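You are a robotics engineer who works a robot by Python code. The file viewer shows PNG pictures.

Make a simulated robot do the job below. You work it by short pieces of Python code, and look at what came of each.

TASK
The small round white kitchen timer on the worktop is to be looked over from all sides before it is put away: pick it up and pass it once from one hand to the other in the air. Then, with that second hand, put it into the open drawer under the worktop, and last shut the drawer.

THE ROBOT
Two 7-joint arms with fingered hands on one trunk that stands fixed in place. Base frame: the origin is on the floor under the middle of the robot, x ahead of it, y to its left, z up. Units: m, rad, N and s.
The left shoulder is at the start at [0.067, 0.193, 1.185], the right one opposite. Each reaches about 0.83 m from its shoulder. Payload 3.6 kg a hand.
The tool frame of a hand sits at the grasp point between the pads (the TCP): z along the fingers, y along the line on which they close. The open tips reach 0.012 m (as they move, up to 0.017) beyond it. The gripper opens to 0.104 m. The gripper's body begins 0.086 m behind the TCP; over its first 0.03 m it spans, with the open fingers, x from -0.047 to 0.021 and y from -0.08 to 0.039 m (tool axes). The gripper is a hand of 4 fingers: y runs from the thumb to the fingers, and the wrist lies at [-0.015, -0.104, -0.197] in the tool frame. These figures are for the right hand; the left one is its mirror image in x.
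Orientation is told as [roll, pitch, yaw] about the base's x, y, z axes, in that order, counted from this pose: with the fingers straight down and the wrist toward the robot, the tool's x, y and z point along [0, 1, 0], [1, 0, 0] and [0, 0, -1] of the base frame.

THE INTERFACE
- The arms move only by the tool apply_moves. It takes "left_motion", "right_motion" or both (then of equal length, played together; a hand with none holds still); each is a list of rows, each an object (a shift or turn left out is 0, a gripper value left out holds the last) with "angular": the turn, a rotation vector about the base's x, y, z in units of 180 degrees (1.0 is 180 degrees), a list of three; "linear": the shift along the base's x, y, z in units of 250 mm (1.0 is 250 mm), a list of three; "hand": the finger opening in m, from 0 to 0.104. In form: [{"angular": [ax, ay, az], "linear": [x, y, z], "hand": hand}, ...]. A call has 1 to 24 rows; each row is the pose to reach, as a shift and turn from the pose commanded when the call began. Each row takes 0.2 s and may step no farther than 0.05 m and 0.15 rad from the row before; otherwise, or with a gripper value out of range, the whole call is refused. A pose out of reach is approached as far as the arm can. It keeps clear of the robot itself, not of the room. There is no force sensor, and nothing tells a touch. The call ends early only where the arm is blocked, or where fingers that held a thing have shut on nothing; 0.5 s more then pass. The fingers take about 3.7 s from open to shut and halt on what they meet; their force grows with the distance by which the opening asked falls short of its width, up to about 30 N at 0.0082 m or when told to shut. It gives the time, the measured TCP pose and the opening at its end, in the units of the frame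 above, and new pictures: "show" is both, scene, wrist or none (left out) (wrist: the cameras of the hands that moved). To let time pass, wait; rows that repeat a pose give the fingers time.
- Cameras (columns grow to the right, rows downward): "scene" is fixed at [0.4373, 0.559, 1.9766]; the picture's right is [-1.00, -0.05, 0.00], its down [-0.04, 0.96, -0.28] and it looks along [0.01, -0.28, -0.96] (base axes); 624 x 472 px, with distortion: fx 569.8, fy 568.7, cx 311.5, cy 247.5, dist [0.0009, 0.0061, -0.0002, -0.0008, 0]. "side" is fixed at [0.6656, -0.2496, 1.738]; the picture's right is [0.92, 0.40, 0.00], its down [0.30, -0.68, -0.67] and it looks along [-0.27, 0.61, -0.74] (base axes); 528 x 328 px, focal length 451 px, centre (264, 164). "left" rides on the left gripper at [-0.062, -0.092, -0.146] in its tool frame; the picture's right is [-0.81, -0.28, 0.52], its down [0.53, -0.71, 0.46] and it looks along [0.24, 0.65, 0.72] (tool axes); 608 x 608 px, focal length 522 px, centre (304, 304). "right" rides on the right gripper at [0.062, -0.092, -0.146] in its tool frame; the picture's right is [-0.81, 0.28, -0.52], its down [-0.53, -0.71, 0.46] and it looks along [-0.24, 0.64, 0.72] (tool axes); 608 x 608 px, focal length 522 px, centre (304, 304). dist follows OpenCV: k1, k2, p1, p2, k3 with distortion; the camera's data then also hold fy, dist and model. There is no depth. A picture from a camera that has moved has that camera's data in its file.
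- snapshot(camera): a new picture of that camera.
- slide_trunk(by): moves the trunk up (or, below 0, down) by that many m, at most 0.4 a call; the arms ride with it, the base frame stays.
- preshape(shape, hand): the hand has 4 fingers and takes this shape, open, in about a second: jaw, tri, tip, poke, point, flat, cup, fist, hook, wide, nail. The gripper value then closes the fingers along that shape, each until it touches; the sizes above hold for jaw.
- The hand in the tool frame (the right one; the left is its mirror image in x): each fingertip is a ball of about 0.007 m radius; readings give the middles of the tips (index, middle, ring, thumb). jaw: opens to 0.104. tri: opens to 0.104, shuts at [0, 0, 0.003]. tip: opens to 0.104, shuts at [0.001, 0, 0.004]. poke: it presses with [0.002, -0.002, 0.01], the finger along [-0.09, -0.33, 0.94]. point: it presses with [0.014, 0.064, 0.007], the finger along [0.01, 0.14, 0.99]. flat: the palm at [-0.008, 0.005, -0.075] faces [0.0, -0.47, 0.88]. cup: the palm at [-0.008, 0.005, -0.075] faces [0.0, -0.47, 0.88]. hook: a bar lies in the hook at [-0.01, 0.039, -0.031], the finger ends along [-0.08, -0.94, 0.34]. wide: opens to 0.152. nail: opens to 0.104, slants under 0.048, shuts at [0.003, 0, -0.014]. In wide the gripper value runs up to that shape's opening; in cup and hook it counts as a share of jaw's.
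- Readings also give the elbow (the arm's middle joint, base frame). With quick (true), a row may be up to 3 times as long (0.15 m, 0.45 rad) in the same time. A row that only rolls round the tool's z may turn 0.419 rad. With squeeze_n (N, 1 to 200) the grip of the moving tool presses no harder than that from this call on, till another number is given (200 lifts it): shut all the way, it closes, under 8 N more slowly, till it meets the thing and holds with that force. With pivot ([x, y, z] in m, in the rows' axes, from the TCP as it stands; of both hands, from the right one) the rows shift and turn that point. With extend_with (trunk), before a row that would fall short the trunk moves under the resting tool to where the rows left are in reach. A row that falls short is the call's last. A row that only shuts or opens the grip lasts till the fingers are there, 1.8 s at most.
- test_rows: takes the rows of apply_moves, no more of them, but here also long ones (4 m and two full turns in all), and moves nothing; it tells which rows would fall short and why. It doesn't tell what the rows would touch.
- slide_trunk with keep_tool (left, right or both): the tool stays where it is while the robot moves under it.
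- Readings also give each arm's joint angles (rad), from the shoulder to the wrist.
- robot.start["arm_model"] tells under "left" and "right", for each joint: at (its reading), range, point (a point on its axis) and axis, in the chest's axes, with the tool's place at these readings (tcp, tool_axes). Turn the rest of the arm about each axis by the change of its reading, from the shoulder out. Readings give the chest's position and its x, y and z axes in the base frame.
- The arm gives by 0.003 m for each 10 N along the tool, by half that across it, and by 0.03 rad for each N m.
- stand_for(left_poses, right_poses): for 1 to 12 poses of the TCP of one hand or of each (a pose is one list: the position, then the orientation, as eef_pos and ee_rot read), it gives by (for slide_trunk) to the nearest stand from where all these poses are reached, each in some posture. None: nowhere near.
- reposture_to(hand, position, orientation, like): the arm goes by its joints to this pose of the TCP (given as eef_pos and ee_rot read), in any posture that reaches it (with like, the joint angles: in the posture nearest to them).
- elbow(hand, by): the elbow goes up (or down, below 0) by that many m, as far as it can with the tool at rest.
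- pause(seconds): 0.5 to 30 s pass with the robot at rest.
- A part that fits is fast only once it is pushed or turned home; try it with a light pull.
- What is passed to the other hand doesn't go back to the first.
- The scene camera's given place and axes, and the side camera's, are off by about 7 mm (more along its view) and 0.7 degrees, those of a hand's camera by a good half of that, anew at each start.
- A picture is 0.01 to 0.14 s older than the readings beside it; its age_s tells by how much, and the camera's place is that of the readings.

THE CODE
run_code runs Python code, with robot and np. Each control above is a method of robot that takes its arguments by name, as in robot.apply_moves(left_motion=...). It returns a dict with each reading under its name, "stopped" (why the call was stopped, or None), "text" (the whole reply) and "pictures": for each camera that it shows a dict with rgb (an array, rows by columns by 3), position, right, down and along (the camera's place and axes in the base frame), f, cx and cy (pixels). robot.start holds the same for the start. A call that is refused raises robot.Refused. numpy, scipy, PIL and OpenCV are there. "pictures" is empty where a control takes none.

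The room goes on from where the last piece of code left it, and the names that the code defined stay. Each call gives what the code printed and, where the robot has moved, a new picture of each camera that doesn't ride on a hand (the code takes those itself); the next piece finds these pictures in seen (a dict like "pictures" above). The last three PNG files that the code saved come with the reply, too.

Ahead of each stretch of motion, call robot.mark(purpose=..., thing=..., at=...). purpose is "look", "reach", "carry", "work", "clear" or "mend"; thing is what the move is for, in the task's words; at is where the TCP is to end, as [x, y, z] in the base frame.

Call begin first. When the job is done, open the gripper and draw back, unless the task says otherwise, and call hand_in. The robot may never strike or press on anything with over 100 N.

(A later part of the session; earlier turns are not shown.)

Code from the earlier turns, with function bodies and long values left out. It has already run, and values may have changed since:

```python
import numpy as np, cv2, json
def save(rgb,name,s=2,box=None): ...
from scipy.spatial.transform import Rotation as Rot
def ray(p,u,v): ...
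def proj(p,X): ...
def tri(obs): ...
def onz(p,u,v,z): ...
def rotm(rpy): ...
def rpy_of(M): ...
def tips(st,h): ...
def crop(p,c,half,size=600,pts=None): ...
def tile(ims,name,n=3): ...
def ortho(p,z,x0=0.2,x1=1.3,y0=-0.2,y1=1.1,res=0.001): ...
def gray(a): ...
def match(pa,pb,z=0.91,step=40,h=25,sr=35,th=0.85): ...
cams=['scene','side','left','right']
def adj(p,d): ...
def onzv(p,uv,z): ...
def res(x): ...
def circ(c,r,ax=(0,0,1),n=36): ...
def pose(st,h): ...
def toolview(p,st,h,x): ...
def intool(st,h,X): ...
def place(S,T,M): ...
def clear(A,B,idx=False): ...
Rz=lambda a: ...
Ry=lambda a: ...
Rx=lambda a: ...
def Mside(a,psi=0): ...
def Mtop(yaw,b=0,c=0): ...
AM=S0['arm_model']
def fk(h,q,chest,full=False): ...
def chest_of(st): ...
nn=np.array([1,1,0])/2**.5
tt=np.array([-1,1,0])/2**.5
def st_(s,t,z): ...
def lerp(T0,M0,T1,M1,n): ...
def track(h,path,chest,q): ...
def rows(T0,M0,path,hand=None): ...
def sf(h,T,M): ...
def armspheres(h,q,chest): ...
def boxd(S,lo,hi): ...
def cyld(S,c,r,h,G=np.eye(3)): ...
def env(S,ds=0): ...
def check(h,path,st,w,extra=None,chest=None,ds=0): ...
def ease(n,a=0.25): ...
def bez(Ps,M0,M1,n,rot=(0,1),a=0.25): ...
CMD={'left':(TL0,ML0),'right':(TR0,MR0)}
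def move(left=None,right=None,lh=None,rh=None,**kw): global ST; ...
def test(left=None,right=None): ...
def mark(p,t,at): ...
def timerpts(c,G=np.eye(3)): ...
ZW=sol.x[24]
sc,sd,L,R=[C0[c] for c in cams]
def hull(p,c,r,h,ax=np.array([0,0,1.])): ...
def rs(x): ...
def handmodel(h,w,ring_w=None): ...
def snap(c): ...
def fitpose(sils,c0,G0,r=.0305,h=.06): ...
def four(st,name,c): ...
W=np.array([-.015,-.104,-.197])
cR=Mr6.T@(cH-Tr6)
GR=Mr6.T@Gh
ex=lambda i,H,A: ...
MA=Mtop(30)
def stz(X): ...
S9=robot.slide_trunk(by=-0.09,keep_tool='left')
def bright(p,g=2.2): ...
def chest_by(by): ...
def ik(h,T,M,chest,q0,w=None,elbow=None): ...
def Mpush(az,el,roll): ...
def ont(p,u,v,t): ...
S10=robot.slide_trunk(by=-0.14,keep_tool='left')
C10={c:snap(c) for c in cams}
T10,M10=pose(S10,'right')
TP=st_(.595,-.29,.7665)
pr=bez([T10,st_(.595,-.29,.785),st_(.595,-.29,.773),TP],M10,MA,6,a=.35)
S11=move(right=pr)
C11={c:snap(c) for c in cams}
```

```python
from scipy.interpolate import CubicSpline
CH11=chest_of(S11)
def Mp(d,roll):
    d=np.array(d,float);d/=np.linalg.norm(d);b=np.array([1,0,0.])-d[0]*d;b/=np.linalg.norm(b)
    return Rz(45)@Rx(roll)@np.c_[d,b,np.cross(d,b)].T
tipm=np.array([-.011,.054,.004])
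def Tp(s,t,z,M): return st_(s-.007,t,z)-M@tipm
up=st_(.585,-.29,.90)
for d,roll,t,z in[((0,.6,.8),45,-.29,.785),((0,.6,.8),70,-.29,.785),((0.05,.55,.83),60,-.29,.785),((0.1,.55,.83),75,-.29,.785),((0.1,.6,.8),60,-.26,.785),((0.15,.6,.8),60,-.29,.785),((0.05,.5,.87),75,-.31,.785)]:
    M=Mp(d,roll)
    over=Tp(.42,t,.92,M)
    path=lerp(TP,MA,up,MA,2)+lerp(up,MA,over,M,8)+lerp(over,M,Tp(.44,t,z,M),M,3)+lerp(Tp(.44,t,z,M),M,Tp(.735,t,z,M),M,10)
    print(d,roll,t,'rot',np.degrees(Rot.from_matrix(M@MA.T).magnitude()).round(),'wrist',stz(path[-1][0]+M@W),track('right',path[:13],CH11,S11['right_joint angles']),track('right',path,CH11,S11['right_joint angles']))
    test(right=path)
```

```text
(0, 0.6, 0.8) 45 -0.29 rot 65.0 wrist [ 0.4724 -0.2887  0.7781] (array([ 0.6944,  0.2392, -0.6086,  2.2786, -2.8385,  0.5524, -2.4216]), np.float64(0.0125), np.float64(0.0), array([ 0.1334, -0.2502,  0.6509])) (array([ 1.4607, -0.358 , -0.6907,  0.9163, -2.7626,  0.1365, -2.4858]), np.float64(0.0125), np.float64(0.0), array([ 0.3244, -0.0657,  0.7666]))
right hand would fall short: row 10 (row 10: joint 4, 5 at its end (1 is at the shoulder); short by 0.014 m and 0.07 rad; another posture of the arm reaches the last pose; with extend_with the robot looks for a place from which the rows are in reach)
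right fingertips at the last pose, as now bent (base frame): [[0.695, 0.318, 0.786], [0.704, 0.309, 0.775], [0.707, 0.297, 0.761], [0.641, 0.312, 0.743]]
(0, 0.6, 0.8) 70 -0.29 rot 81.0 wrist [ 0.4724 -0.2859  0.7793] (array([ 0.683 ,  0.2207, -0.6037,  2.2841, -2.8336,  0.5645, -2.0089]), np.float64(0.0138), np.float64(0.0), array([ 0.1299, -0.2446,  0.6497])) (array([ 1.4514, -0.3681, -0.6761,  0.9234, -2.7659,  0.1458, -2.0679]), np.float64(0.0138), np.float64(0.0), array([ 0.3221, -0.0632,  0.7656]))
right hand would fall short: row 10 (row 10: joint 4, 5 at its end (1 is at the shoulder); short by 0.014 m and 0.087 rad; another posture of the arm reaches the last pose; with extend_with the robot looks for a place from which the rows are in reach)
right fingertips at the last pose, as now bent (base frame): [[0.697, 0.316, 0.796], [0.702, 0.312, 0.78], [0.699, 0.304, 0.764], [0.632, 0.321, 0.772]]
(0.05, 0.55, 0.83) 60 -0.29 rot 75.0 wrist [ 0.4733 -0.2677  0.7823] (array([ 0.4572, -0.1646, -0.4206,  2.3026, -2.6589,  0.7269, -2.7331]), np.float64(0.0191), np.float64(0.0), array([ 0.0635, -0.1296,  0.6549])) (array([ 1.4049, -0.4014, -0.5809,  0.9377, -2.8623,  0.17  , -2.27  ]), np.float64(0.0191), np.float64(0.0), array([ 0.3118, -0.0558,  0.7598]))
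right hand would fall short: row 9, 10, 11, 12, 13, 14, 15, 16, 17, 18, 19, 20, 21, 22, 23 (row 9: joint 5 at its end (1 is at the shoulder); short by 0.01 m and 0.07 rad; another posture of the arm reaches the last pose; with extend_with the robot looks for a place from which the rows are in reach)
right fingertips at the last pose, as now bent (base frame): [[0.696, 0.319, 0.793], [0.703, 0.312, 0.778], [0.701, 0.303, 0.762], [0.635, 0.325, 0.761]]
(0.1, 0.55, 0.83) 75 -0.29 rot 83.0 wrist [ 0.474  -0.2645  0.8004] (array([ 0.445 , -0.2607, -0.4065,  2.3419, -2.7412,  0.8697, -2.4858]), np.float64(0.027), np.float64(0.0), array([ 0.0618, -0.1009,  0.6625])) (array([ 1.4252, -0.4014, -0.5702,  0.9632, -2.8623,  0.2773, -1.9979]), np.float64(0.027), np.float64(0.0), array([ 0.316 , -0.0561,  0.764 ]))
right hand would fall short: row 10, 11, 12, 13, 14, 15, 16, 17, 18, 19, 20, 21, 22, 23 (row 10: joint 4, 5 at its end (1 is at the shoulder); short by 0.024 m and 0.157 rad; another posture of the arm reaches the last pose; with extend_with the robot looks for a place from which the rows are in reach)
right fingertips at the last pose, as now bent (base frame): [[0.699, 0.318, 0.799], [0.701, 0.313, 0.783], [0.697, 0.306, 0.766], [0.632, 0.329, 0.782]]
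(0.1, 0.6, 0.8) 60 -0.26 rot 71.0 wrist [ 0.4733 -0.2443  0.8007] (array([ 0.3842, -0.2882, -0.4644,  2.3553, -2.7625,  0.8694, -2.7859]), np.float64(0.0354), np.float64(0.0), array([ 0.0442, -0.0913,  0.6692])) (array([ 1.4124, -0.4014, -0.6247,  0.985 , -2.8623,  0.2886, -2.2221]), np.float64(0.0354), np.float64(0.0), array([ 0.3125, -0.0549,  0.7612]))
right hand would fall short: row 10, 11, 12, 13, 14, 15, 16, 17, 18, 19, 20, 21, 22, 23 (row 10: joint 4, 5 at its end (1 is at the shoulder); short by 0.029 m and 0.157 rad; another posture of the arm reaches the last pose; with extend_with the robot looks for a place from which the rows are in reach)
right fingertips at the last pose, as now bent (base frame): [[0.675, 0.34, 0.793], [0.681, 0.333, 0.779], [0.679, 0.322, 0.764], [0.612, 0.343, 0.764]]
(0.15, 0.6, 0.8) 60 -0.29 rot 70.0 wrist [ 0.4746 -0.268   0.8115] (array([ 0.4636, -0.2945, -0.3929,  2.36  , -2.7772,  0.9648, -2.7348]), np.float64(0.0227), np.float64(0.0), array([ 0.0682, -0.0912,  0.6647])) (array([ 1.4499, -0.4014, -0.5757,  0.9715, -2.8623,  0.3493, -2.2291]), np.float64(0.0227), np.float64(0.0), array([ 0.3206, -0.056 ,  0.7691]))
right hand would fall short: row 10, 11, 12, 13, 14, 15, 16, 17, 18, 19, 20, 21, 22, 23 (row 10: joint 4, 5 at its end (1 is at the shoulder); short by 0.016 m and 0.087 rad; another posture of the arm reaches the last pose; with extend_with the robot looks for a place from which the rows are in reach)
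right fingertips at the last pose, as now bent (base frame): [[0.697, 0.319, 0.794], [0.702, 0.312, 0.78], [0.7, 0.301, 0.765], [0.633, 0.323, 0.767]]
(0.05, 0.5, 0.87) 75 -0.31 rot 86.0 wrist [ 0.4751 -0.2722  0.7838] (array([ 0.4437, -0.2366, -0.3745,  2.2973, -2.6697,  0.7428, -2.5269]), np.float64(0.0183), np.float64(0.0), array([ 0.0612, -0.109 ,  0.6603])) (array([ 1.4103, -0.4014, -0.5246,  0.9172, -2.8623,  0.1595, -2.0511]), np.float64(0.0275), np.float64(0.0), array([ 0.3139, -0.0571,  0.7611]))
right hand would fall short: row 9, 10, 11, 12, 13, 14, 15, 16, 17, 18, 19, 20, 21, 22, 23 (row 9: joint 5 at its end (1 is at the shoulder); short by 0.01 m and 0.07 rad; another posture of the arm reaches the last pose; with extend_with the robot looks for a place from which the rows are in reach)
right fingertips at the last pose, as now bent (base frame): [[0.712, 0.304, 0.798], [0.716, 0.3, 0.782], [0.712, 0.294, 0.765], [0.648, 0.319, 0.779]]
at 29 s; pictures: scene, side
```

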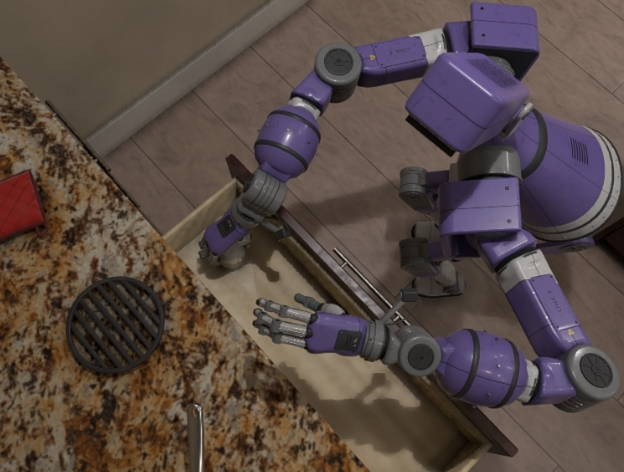

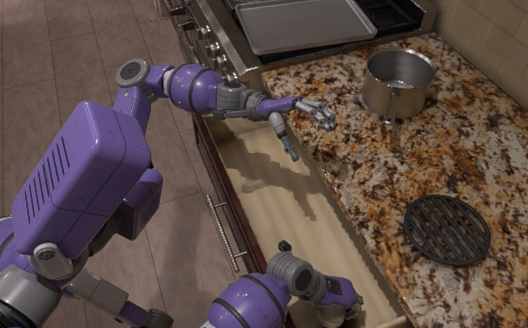

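```python
def dd(off,x=0): a=np.radians(36.9+off);return (x,np.sin(a),np.cos(a))
def poly(Ps,n,a=.2,r=.035):
    Ps=[np.array(p,float) for p in Ps];Q=[Ps[0]]
    for A,B,C in zip(Ps,Ps[1:],Ps[2:]):
        u=B+(A-B)*min(.5,r/np.linalg.norm(A-B));v=B+(C-B)*min(.5,r/np.linalg.norm(C-B))
        Q+=[(1-s)**2*u+2*s*(1-s)*B+s*s*v for s in np.linspace(0,1,15)]
    Q=np.array(Q+[Ps[-1]]);Lc=np.r_[0,np.cumsum(np.linalg.norm(np.diff(Q,axis=0),axis=1))];ss=ease(n,a)
    return [np.array([np.interp(s*Lc[-1],Lc,Q[:,k]) for k in range(3)]) for s in ss],ss
def slerp(M0,M1,s): return Rot.from_rotvec(Rot.from_matrix(M1@M0.T).as_rotvec()*np.clip(s,0,1)).as_matrix()@M0
def plan(o0,r0,o1,r1,t,z,n1=14,n2=10,send=.735):
    Ma,Mb=Mp(dd(o0),r0),Mp(dd(o1),r1);Ta=Tp(.435,t,z,Ma);a=stz(Ta)
    P,ss=poly([TP,st_(.595,-.29,.92),st_(a[0]-.015,a[1],.92),st_(a[0]-.015,a[1],a[2]+.02),Ta],n1,r=.06,a=.15)
    p1=[(p,slerp(MA,Ma,(s-.3)/.65)) for p,s in zip(P,ss)]
    p2=[]
    for s in ease(n2,.25):
        M=slerp(Ma,Mb,s);p2.append((Tp(.435+s*(send-.435),t,z,M),M))
    return p1,p2
for prm in[(25,45,8,45,-.29,.785),(25,60,10,60,-.28,.785),(18,70,10,70,-.29,.785),(15,70,15,70,-.29,.785),(25,30,12,30,-.29,.785),(20,50,20,50,-.28,.785)]:
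    p1,p2=plan(*prm);print(prm)
    check('right',p1,S11,.09);print(track('right',p1+p2,CH11,S11['right_joint angles']))
    test(right=p1+p2)
```

```text
(25, 45, 8, 45, -0.29, 0.785)
{'h_top': (0.026, 2), 'h_front': (0.026, 13), 'h_inner': (0.041, 0), 'h_side': (0.037, 0), 'h_floor': (0.04, 0), 'a_front': (0.048, 0)} ikerr 0.0002 margin 0.14 q [ 1.74  0.82 -1.37  2.26 -2.6   0.47 -1.64] elbow [ 0.317 -0.4    0.845]
(array([ 1.7193, -0.1731, -1.1395,  0.9355, -2.8444,  0.1661, -1.8186]), np.float64(0.0002), np.float64(0.02), array([ 0.3755, -0.1126,  0.8097]))
every row is in reach
right fingertips at the last pose, as now bent (base frame): [[0.694, 0.315, 0.788], [0.704, 0.307, 0.776], [0.706, 0.294, 0.763], [0.638, 0.302, 0.749]]
(25, 60, 10, 60, -0.28, 0.785)
{'h_top': (0.026, 2), 'h_front': (0.026, 13), 'h_inner': (0.041, 0), 'h_side': (0.037, 0), 'h_floor': (0.04, 0), 'a_front': (0.048, 0)} ikerr 0.0002 margin 0.15 q [ 1.63  0.81 -1.3   2.21 -2.53  0.33 -1.56] elbow [ 0.304 -0.399  0.822]
(array([ 1.7542, -0.1644, -1.2104,  0.9163, -2.7124,  0.1038, -1.6127]), np.float64(0.0002), np.float64(0.14), array([ 0.38  , -0.1145,  0.8171]))
every row is in reach
right fingertips at the last pose, as now bent (base frame): [[0.688, 0.321, 0.794], [0.695, 0.315, 0.779], [0.695, 0.305, 0.764], [0.626, 0.311, 0.765]]
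(18, 70, 10, 70, -0.29, 0.785)
{'h_top': (0.026, 2), 'h_front': (0.028, 13), 'h_inner': (0.041, 0), 'h_side': (0.037, 0), 'h_floor': (0.04, 0), 'a_front': (0.048, 0)} ikerr 0.0002 margin 0.06 q [ 1.39  0.78 -1.14  2.22 -2.81  0.32 -1.3 ] elbow [ 0.274 -0.392  0.779]
(array([ 1.7788, -0.1517, -1.2572,  0.8764, -2.7546,  0.0247, -1.3457]), np.float64(0.0002), np.float64(0.05), array([ 0.3836, -0.1179,  0.8222]))
every row is in reach
right fingertips at the last pose, as now bent (base frame): [[0.696, 0.313, 0.797], [0.701, 0.309, 0.781], [0.7, 0.3, 0.765], [0.631, 0.306, 0.775]]
(15, 70, 15, 70, -0.29, 0.785)
{'h_top': (0.026, 2), 'h_front': (0.028, 13), 'h_inner': (0.041, 0), 'h_side': (0.037, 0), 'h_floor': (0.04, 0), 'a_front': (0.048, 0)} ikerr 0.0002 margin 0.0 q [ 1.27  0.73 -1.05  2.25 -2.86  0.37 -1.33] elbow [ 0.258 -0.381  0.756]
(array([ 1.9453, -0.1303, -1.5531,  0.8099, -2.4979, -0.1121, -1.269 ]), np.float64(0.0002), np.float64(0.0), array([ 0.4009, -0.123 ,  0.8608]))
every row is in reach
right fingertips at the last pose, as now bent (base frame): [[0.696, 0.311, 0.797], [0.701, 0.307, 0.782], [0.7, 0.298, 0.765], [0.631, 0.299, 0.777]]
(25, 30, 12, 30, -0.29, 0.785)
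{'h_top': (0.026, 2), 'h_front': (0.026, 13), 'h_inner': (0.042, 1), 'h_side': (0.037, 0), 'h_floor': (0.04, 0), 'a_front': (0.048, 0)} ikerr 0.0002 margin 0.11 q [ 1.85  0.79 -1.45  2.31 -2.72  0.65 -1.69] elbow [ 0.333 -0.393  0.864]
(array([ 1.8679, -0.1303, -1.3534,  0.9556, -2.8235,  0.2214, -1.8192]), np.float64(0.0002), np.float64(0.03), array([ 0.3949, -0.1237,  0.8439]))
every row is in reach
right fingertips at the last pose, as now bent (base frame): [[0.694, 0.314, 0.783], [0.705, 0.304, 0.775], [0.71, 0.289, 0.766], [0.645, 0.289, 0.741]]
(20, 50, 20, 50, -0.28, 0.785)
{'h_top': (0.026, 2), 'h_front': (0.028, 13), 'h_inner': (0.041, 0), 'h_side': (0.037, 0), 'h_floor': (0.04, 0), 'a_front': (0.048, 0)} ikerr 0.0002 margin 0.02 q [ 1.57  0.78 -1.28  2.29 -2.85  0.5  -1.46] elbow [ 0.301 -0.392  0.809]
(array([ 2.1429, -0.1491, -1.8482,  0.84  , -2.3004, -0.0807, -1.4462]), np.float64(0.0002), np.float64(0.02), array([ 0.4121, -0.1184,  0.9112]))
every row is in reach
right fingertips at the last pose, as now bent (base frame): [[0.687, 0.319, 0.792], [0.696, 0.311, 0.779], [0.699, 0.298, 0.766], [0.629, 0.295, 0.763]]
at 29 s; pictures: scene, side
```

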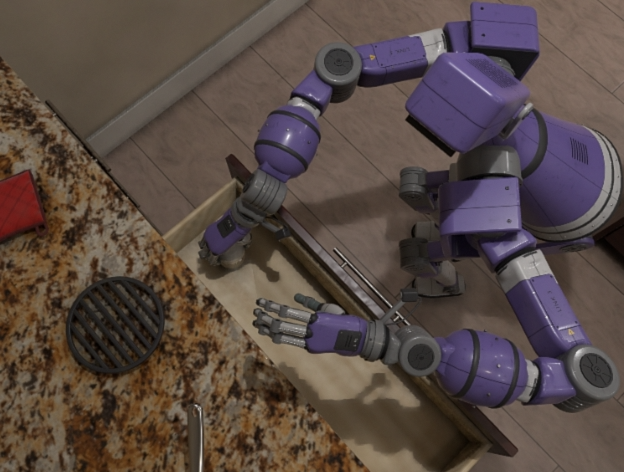

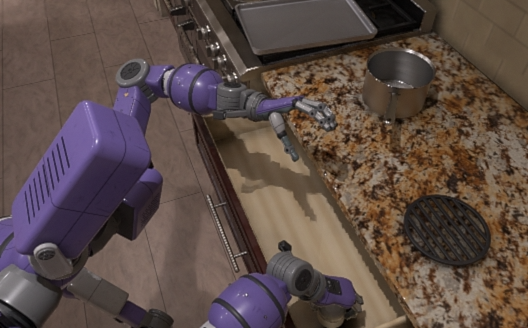

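```python
up=st_(.58,-.29,.875)
pr=bez([TP,st_(.595,-.29,.84),up],MA,MA,6,a=.3)
cT=TP+MA@cR
check('right',pr,S11,.086,lambda i,H,A:{'timer':cyld(H,cT,.0305,.06)})
mark('clear','kitchen timer',up)
S12=move(right=[CMD['right']]+pr,rh=.086)
C12={c:snap(c) for c in cams}
tile([crop(bright(C12[c],1.4),proj(C12[c],cT+[0,0,.03])[0],h,600,hull(C12[c],cT,.0305,.06)[::4,0]) for c,h in(('scene',50),('side',50),('right',150))],'d12.png')
Ma,Mb=Mp(dd(22),60),Mp(dd(10),60);tipm=np.array([-.011,.050,.004]);tP,zP=-.28,.785
Ta=Tp(.44,tP,zP,Ma);a=stz(Ta)
P,ss=poly([up,st_(.56,-.29,.93),st_(a[0]-.015,a[1],.93),st_(a[0]-.015,a[1],a[2]+.02),Ta],16,r=.07,a=.2)
p1=[(p,slerp(MA,Ma,(s-.05)/.85)) for p,s in zip(P,ss)]
check('right',p1,S12,.086);test(right=p1)
```

```text
{'h_top': (0.031, 2), 'h_front': (0.028, 0), 'h_inner': (0.037, 3), 'h_side': (0.037, 0), 'h_floor': (0.04, 0), 'a_front': (0.048, 0), 'timer': (0.01, 0)} ikerr 0.0002 margin 0.22 q [ 2.51 -0.15 -1.52  1.05 -1.8   1.2  -2.39] elbow [ 0.407 -0.118  1.03 ]
clock: 32.2
left_eef_pos: [0.4905, 0.3849, 1.0805]
left_ee_rot: [-0.896, -0.897, 0.526]
left_gripper_width: 0.0865
left_shape: jaw
left_fingertips: [[-0.0066, 0.0496, 0.0045], [0.0107, 0.0496, 0.0049], [0.0283, 0.0497, -0.0002], [0.0007, -0.0506, 0.0029]]
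left_joint angles: [-1.155, 1.077, 2.149, 2.199, 0.679, -0.045, 1.703]
left_elbow: [-0.0045, 0.4829, 1.0076]
right_eef_pos: [0.6142, 0.2053, 0.8772]
right_ee_rot: [-0.001, -0.005, 0.524]
right_gripper_width: 0.0863
right_shape: jaw
right_fingertips: [[0.0057, 0.0504, 0.0044], [-0.0105, 0.0502, 0.004], [-0.0283, 0.0496, -0.0001], [0.0, -0.0509, 0.0031]]
right_joint angles: [2.508, -0.145, -1.52, 1.059, -1.803, 1.204, -2.388]
right_elbow: [0.4095, -0.1195, 1.0298]
right joints allow a turn about the tool's z of: [0.698, -0.349]
trunk travel left (down, up): [-0.187, 0.349]
chest position: [0.0961, 0.0001, 0.9709]
chest axes: [[0.7645, 0.0, -0.6447], [0.0, 1.0, 0.0], [0.6447, 0.0, 0.7645]]
left err [ 0.0005 -0.0001  0.0005] [-0.002  -0.001   0.0039]
right err [-0.001   0.0002  0.0022] [ 0.0016 -0.0048  0.0004]
{'h_top': (0.044, 0), 'h_front': (0.02, 15), 'h_inner': (0.037, 15), 'h_side': (0.059, 0)} ikerr 0.0002 margin 0.16 q [ 1.57  0.77 -1.26  2.21 -2.69  0.37 -1.46] elbow [ 0.302 -0.39   0.808]
every row is in reach
right fingertips at the last pose, as now bent (base frame): [[0.498, 0.114, 0.8], [0.504, 0.108, 0.786], [0.511, 0.099, 0.773], [0.407, 0.082, 0.769]]
at 32 s; pictures: scene, side, d12.png
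```

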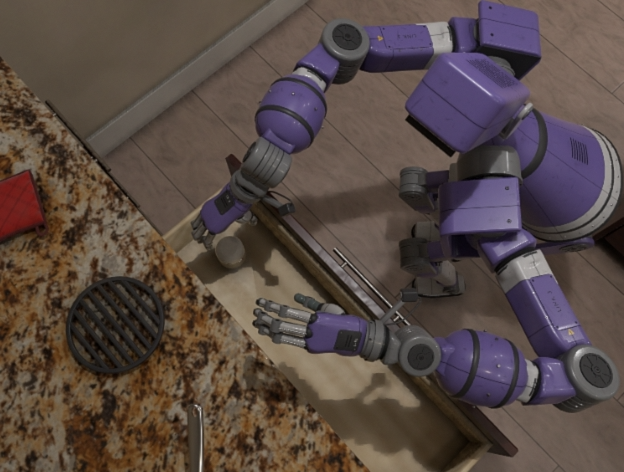

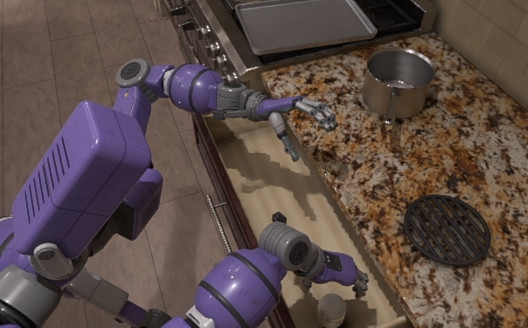

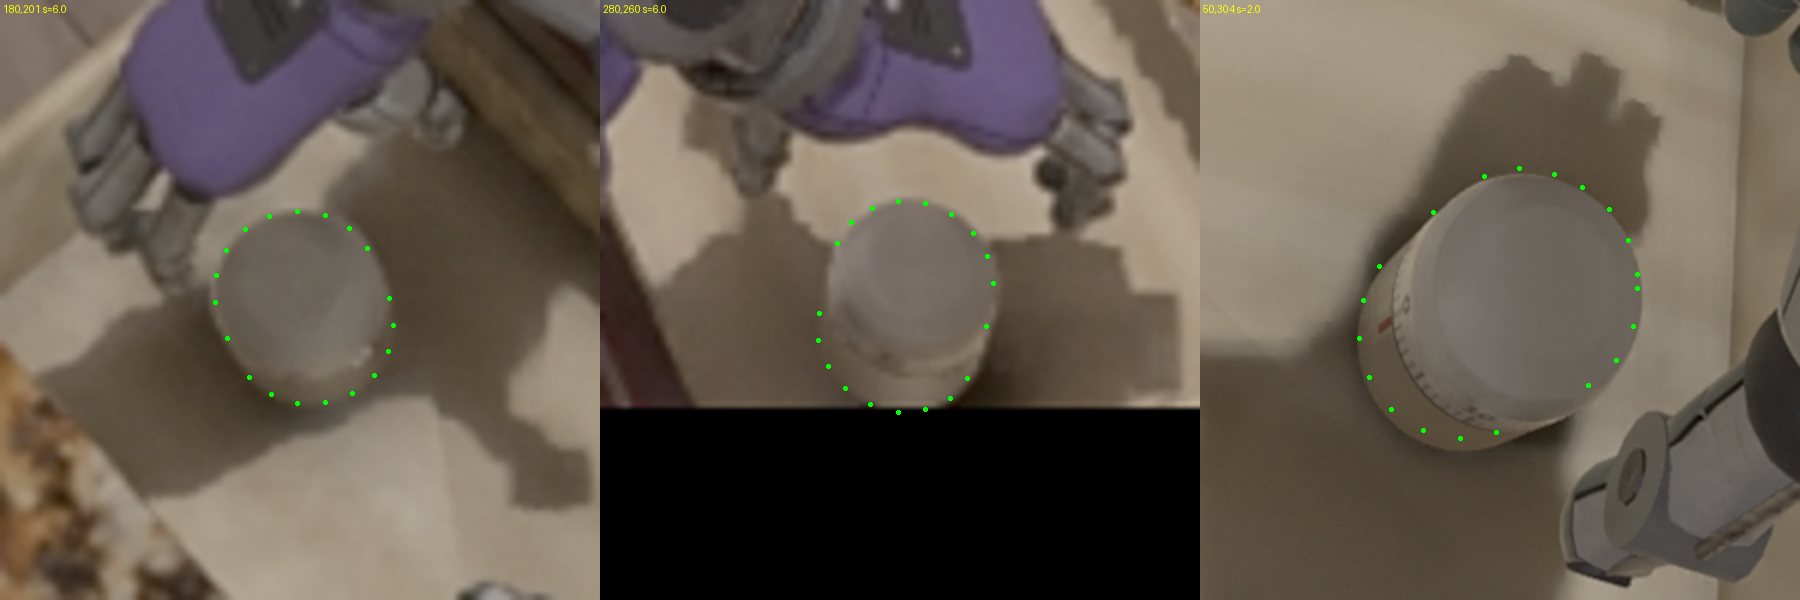

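```python
mark('reach','drawer',Ta)
S13=move(right=p1)
C13={c:snap(c) for c in cams}
save(bright(C13['right'],1.6)['rgb'],'r13.png',2)
```

```text
clock: 35.9
left_eef_pos: [0.4907, 0.3848, 1.0804]
left_ee_rot: [-0.896, -0.897, 0.526]
left_gripper_width: 0.0865
left_shape: jaw
left_fingertips: [[-0.0066, 0.0496, 0.0045], [0.0107, 0.0496, 0.0049], [0.0283, 0.0497, -0.0002], [0.0007, -0.0506, 0.0029]]
left_joint angles: [-1.159, 1.077, 2.152, 2.199, 0.681, -0.045, 1.705]
left_elbow: [-0.0045, 0.4829, 1.0076]
right_eef_pos: [0.4563, 0.0938, 0.7847]
right_ee_rot: [1.105, -0.262, 0.303]
right_gripper_width: 0.0863
right_shape: jaw
right_fingertips: [[0.0057, 0.0504, 0.0044], [-0.0105, 0.0502, 0.004], [-0.0283, 0.0496, -0.0001], [0.0, -0.0509, 0.0031]]
right_joint angles: [1.477, 0.744, -1.154, 2.218, -2.567, 0.422, -1.623]
right_elbow: [0.2965, -0.3828, 0.7878]
right joints allow a turn about the tool's z of: [5.76, -2.269]
trunk travel left (down, up): [-0.187, 0.349]
chest position: [0.0963, 0.0001, 0.9705]
chest axes: [[0.7641, 0.0, -0.6451], [0.0, 1.0, 0.0], [0.6451, 0.0, 0.7641]]
left err [ 0.0007 -0.0002  0.0004] [-0.002  -0.001   0.0039]
right err [ 0.0015 -0.0003  0.0014] [-0.0059 -0.0027 -0.0027]
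at 36 s; pictures: scene, side, r13.png
```

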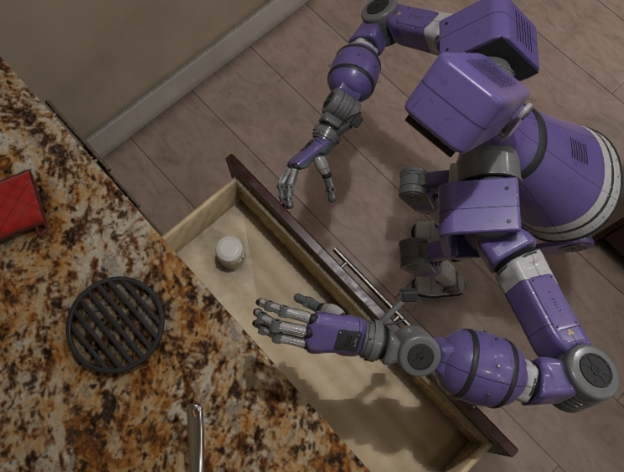

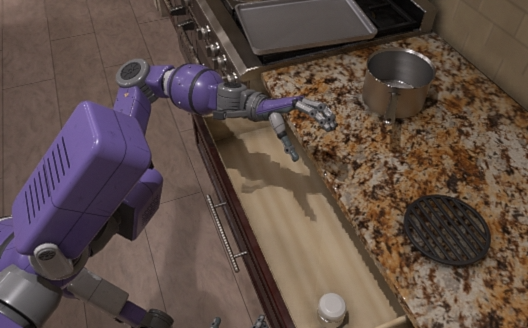

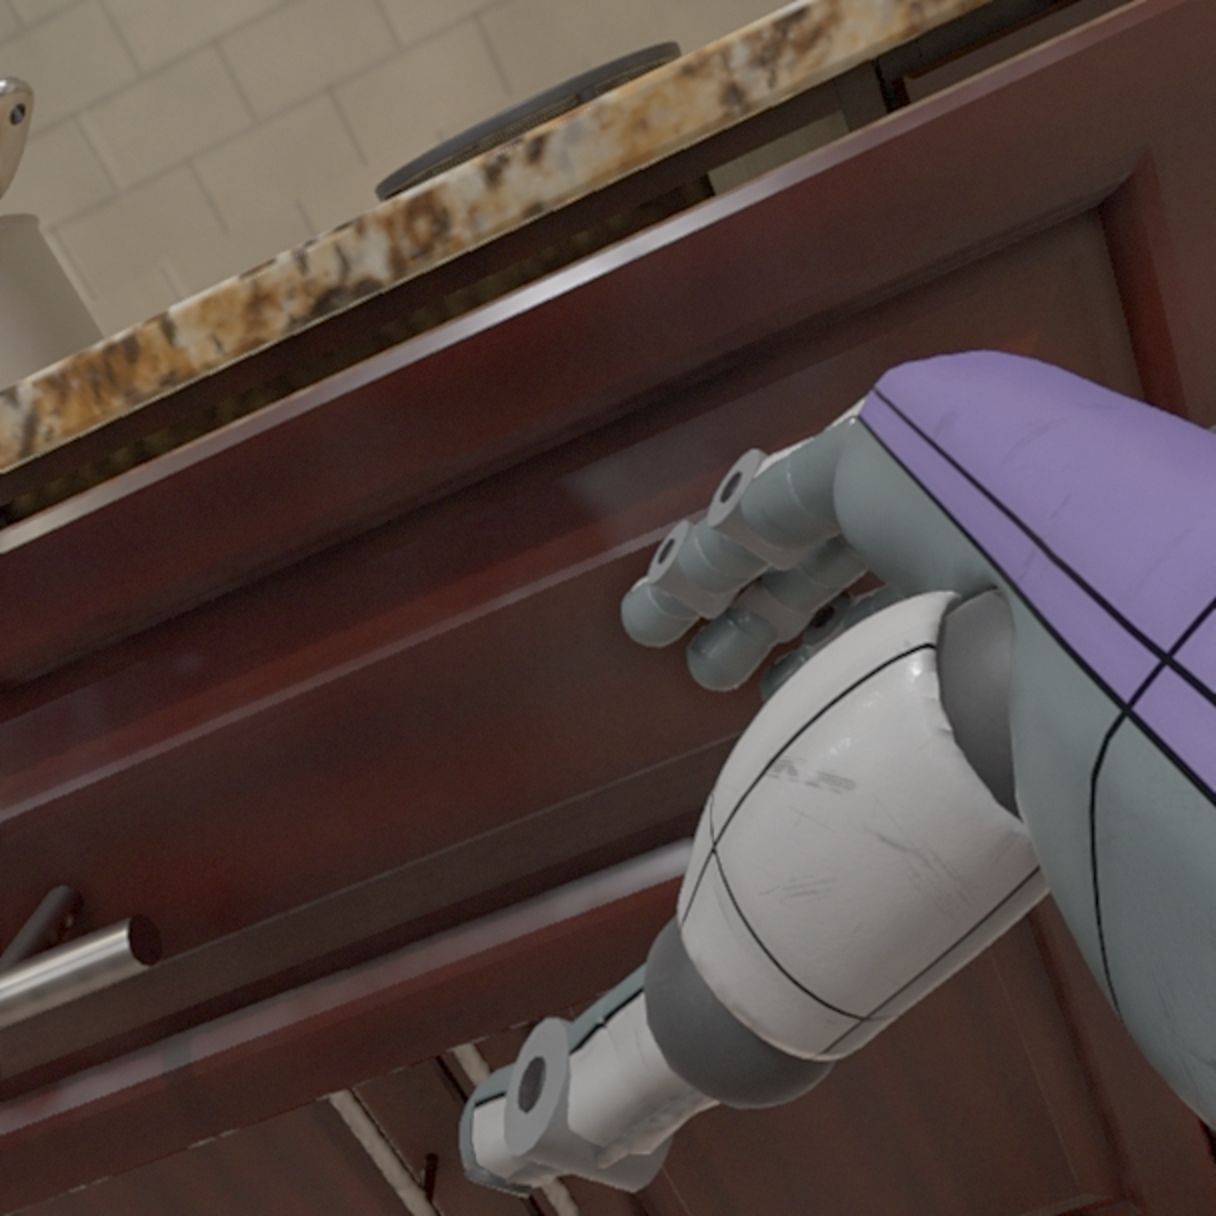

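```python
def push(s0,s1,n,a=.3):
    o=[]
    for e in ease(n,a):
        s=s0+e*(s1-s0);M=slerp(Ma,Mb,(s-.44)/(.69-.44));o.append((Tp(s,tP,zP-.004*min(1,(s-.44)/.02),M),M))
    return o
p2=push(.44,.69,20)
check('right',p2,S13,.086,ds=.3);test(right=p2+push(.69,.73,3))
mark('work','drawer',Tp(.715,tP,zP-.004,Mb))
S14=move(right=p2)
C14={c:snap(c) for c in cams}
save(bright(C14['right'],1.8)['rgb'],'r14.png',2)
tile([crop(bright(C14['scene'],1.5),(215,270),90,900),crop(bright(C14['side'],1.5),(335,238),90,900)],'d14.png')
```

```text
{} ikerr 0.0002 margin 0.11 q [ 1.61 -0.04 -1.1   1.22 -2.75  0.25 -1.71] elbow [ 0.365 -0.155  0.777]
every row is in reach
right fingertips at the last pose, as now bent (base frame): [[0.703, 0.319, 0.796], [0.709, 0.313, 0.782], [0.715, 0.304, 0.768], [0.611, 0.307, 0.757]]
clock: 40.1
left_eef_pos: [0.4907, 0.3849, 1.0814]
left_ee_rot: [-0.896, -0.897, 0.526]
left_gripper_width: 0.0865
left_shape: jaw
left_fingertips: [[-0.0066, 0.0496, 0.0045], [0.0107, 0.0496, 0.0049], [0.0283, 0.0497, -0.0002], [0.0007, -0.0506, 0.0029]]
left_joint angles: [-1.159, 1.075, 2.152, 2.199, 0.681, -0.045, 1.705]
left_elbow: [-0.0045, 0.4829, 1.0076]
right_eef_pos: [0.6298, 0.2797, 0.7742]
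right_ee_rot: [1.171, -0.351, 0.1]
right_gripper_width: 0.0864
right_shape: jaw
right_fingertips: [[0.0057, 0.0504, 0.0044], [-0.0109, 0.051, 0.004], [-0.0283, 0.0496, -0.0001], [0.0, -0.0509, 0.0031]]
right_joint angles: [1.597, -0.038, -1.084, 1.232, -2.768, 0.262, -1.712]
right_elbow: [0.3617, -0.1543, 0.7733]
right joints allow a turn about the tool's z of: [1.92, -0.873]
trunk travel left (down, up): [-0.187, 0.349]
chest position: [0.096, -0.0001, 0.9704]
chest axes: [[0.7643, 0.0001, -0.6449], [0.0, 1.0, 0.0002], [0.6449, -0.0001, 0.7643]]
left err [ 0.0007 -0.0001  0.0014] [-0.002  -0.001   0.0039]
right err [-0.0004 -0.0005 -0.0007] [-0.0005 -0.0024 -0.0046]
at 40 s; pictures: scene, side, r14.png, d14.png
```

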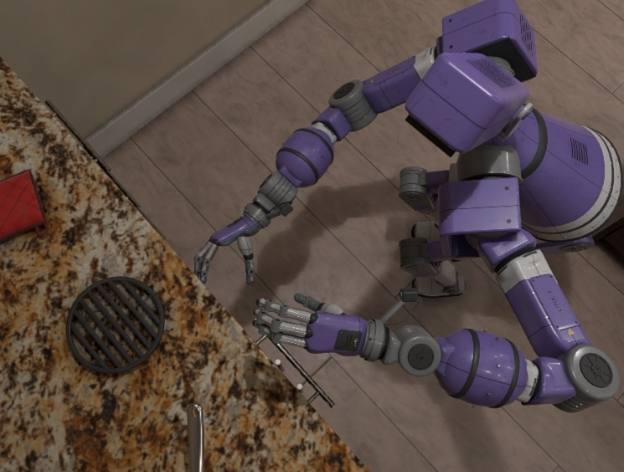

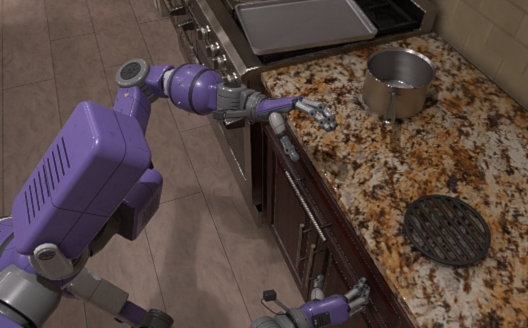

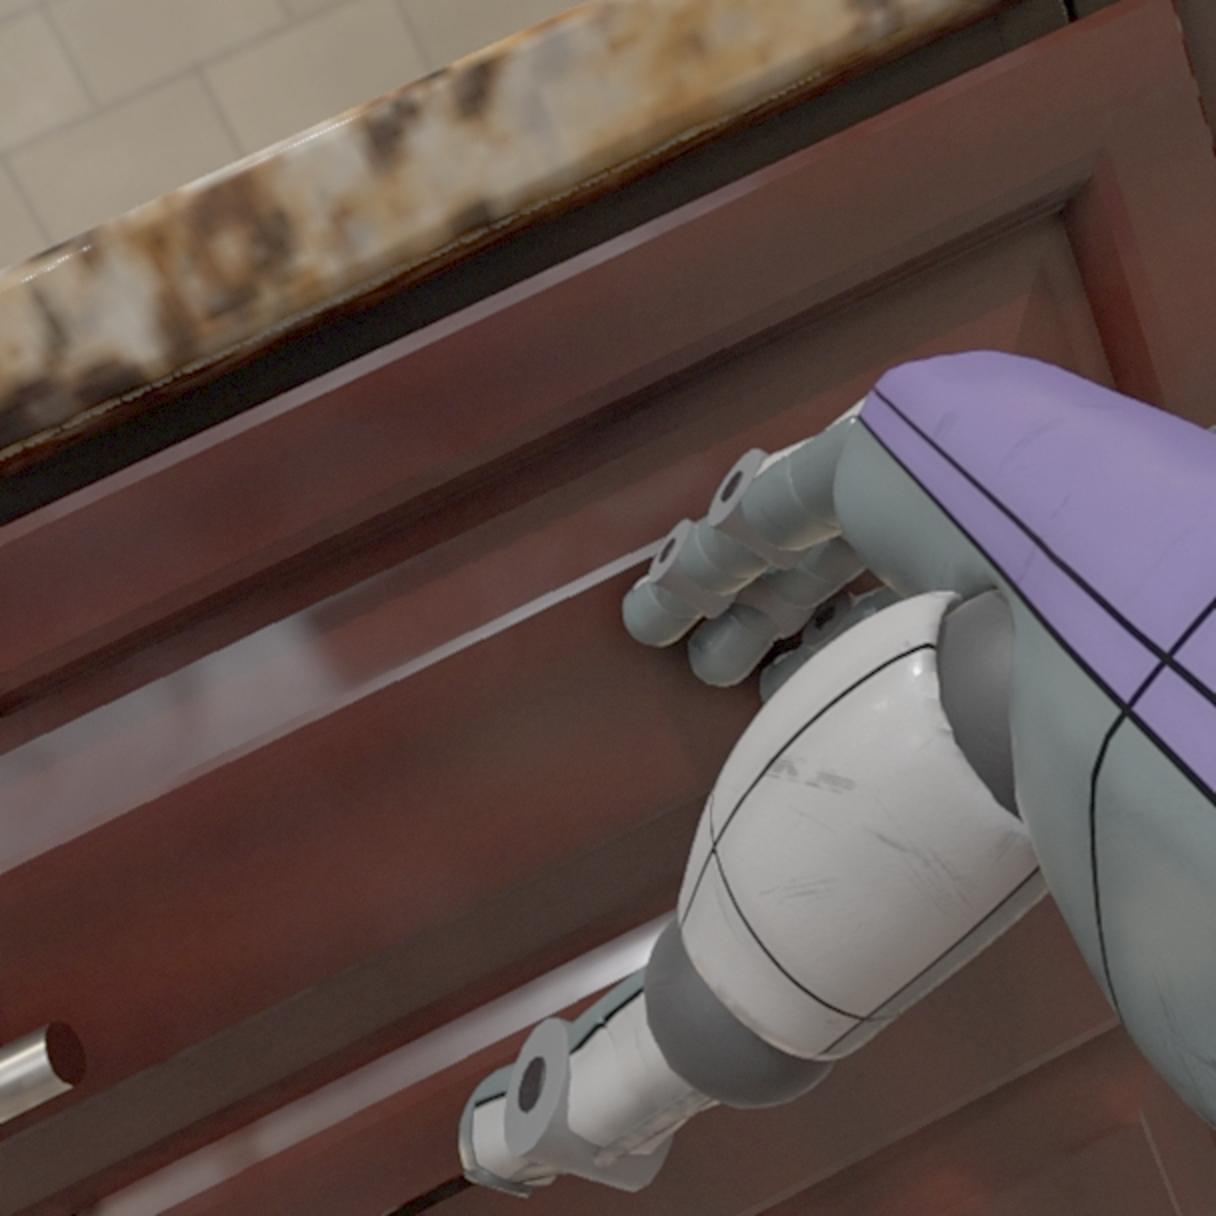

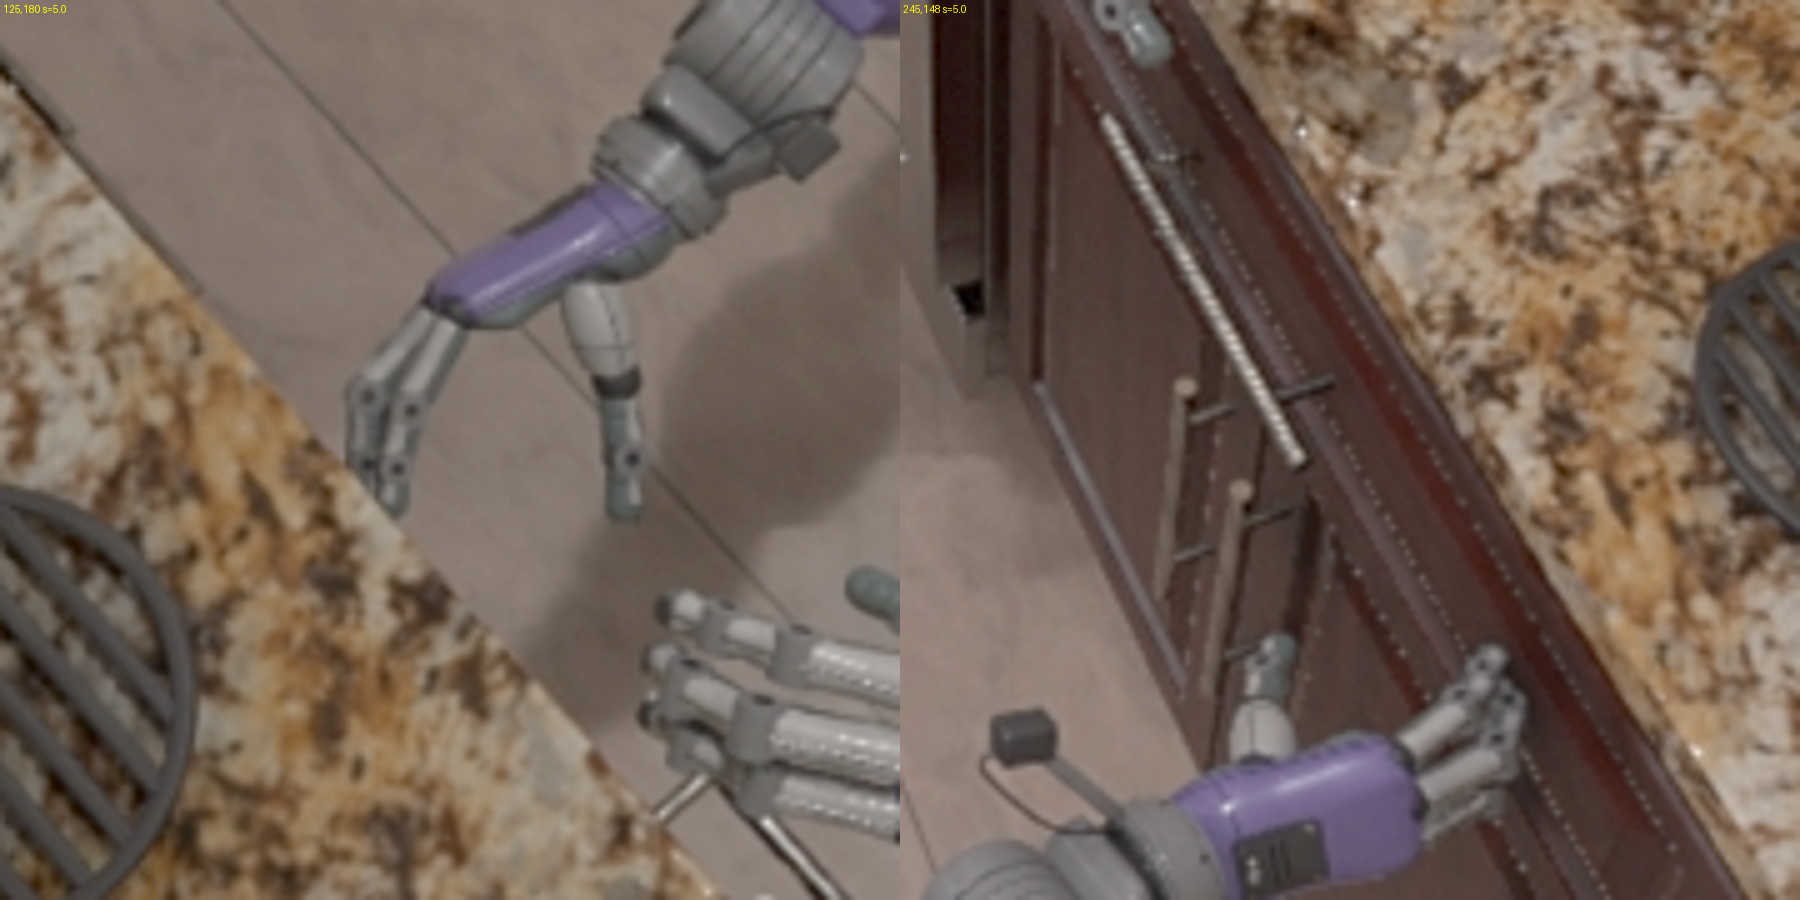

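```python
sdp=lambda x,y:(C14['side'],245+(x-900)/5,148+y/5)
for n,a,b in[('door1',(276.5,362),(1240,489)),('door2',(300,386.5),(1185,385)),('drawer',(332,406),(1107,118))]:
    X,e=tri([(sc,*a),sdp(*b)]);print(n,stz(X),e)
print('handle end now',stz(onz(*sdp(1299,463),.781)),stz(tri([sdp(1299,463),(C14['right'],32.5,527)])[0]),'before',stz(tri([(C13['side'],237.2,271.5),(C13['right'],72.5,470)])[0]))
print('neighbour corner',stz(tri([(C13['right'],876/2,60/2),(C14['right'],1062/2,0)])[0]))
tile([crop(bright(C14['scene'],1.5),(295,372),45,900)],'e14.png')
```

```text
door1 [ 0.6751 -0.0575  0.6245] [0.0013, 0.0013]
door2 [0.6742 0.0197 0.6241] [0.0006, 0.0006]
drawer [0.6552 0.1001 0.7854] [0.0021, 0.0021]
handle end now [ 0.6537 -0.1372  0.781 ] [ 0.6549 -0.1357  0.7779] before [ 0.4259 -0.1355  0.7754]
neighbour corner [ 0.7377 -0.4347  0.8771]
at 40 s; pictures: e14.png
```

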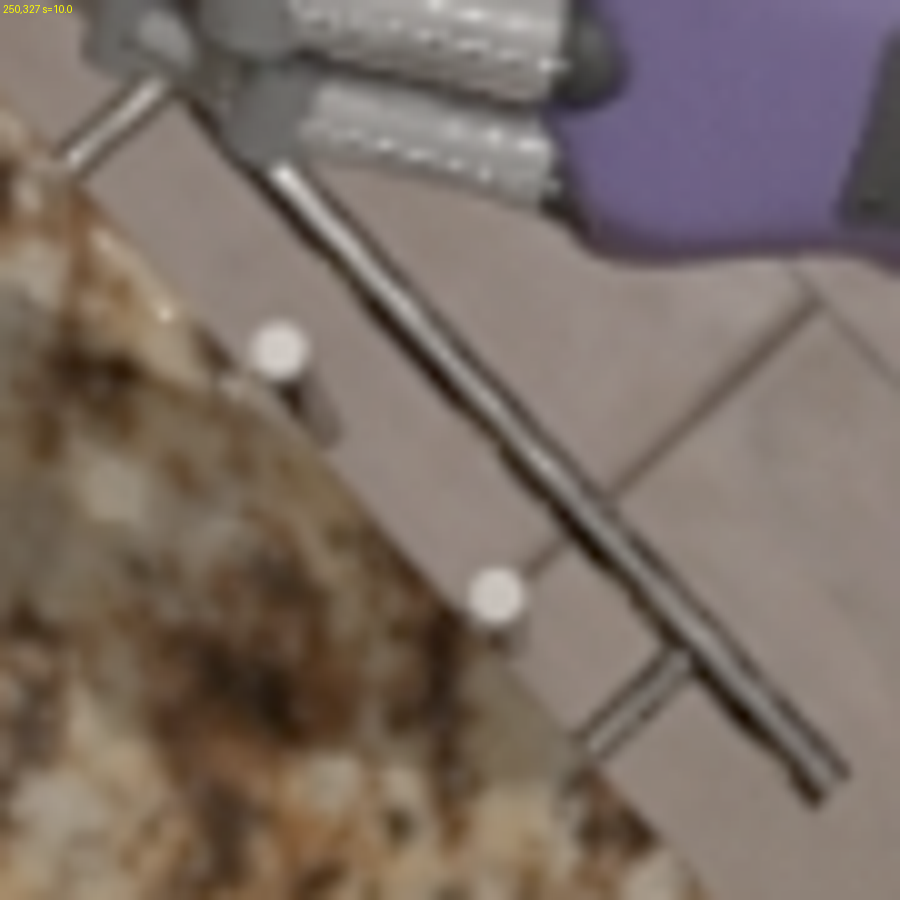

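```python
S15=move(right=push(.69,.7135,4,a=.4))
print('s err',(pose(S15,'right')[0]-CMD['right'][0])@nn)
C15={c:snap(c) for c in cams}
save(bright(C15['right'],1.8)['rgb'],'r15.png',2)
tile([crop(bright(C15['scene'],1.5),(295,372),45,900),crop(bright(C15['side'],1.5),(335,238),90,900)],'d15.png')
```

```text
clock: 41.4
left_eef_pos: [0.4904, 0.3844, 1.0816]
left_ee_rot: [-0.896, -0.897, 0.526]
left_gripper_width: 0.0865
left_shape: jaw
left_fingertips: [[-0.0066, 0.0496, 0.0045], [0.0107, 0.0496, 0.0049], [0.0283, 0.0497, -0.0002], [0.0007, -0.0506, 0.0029]]
left_joint angles: [-1.161, 1.075, 2.155, 2.199, 0.682, -0.045, 1.705]
left_elbow: [-0.0045, 0.4829, 1.0076]
right_eef_pos: [0.6476, 0.293, 0.778]
right_ee_rot: [1.177, -0.357, 0.089]
right_gripper_width: 0.0851
right_shape: jaw
right_fingertips: [[0.0052, 0.0472, 0.0048], [-0.011, 0.0493, 0.0044], [-0.0283, 0.0496, -0.0001], [0.0, -0.0509, 0.0031]]
right_joint angles: [1.67, -0.096, -1.133, 1.082, -2.798, 0.187, -1.623]
right_elbow: [0.3718, -0.1375, 0.7944]
right joints allow a turn about the tool's z of: [1.571, -0.698]
trunk travel left (down, up): [-0.187, 0.349]
chest position: [0.0969, -0.001, 0.9701]
chest axes: [[0.7642, 0.0005, -0.645], [0.0, 1.0, 0.0008], [0.645, -0.0006, 0.7642]]
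left err [ 0.0004 -0.0006  0.0016] [-0.002  -0.001   0.0039]
right err [ 0.0008 -0.0039  0.0031] [ 0.0056 -0.0078 -0.0136]
s err -0.0021541526901725306
at 41 s; pictures: scene, side, r15.png, d15.png
```

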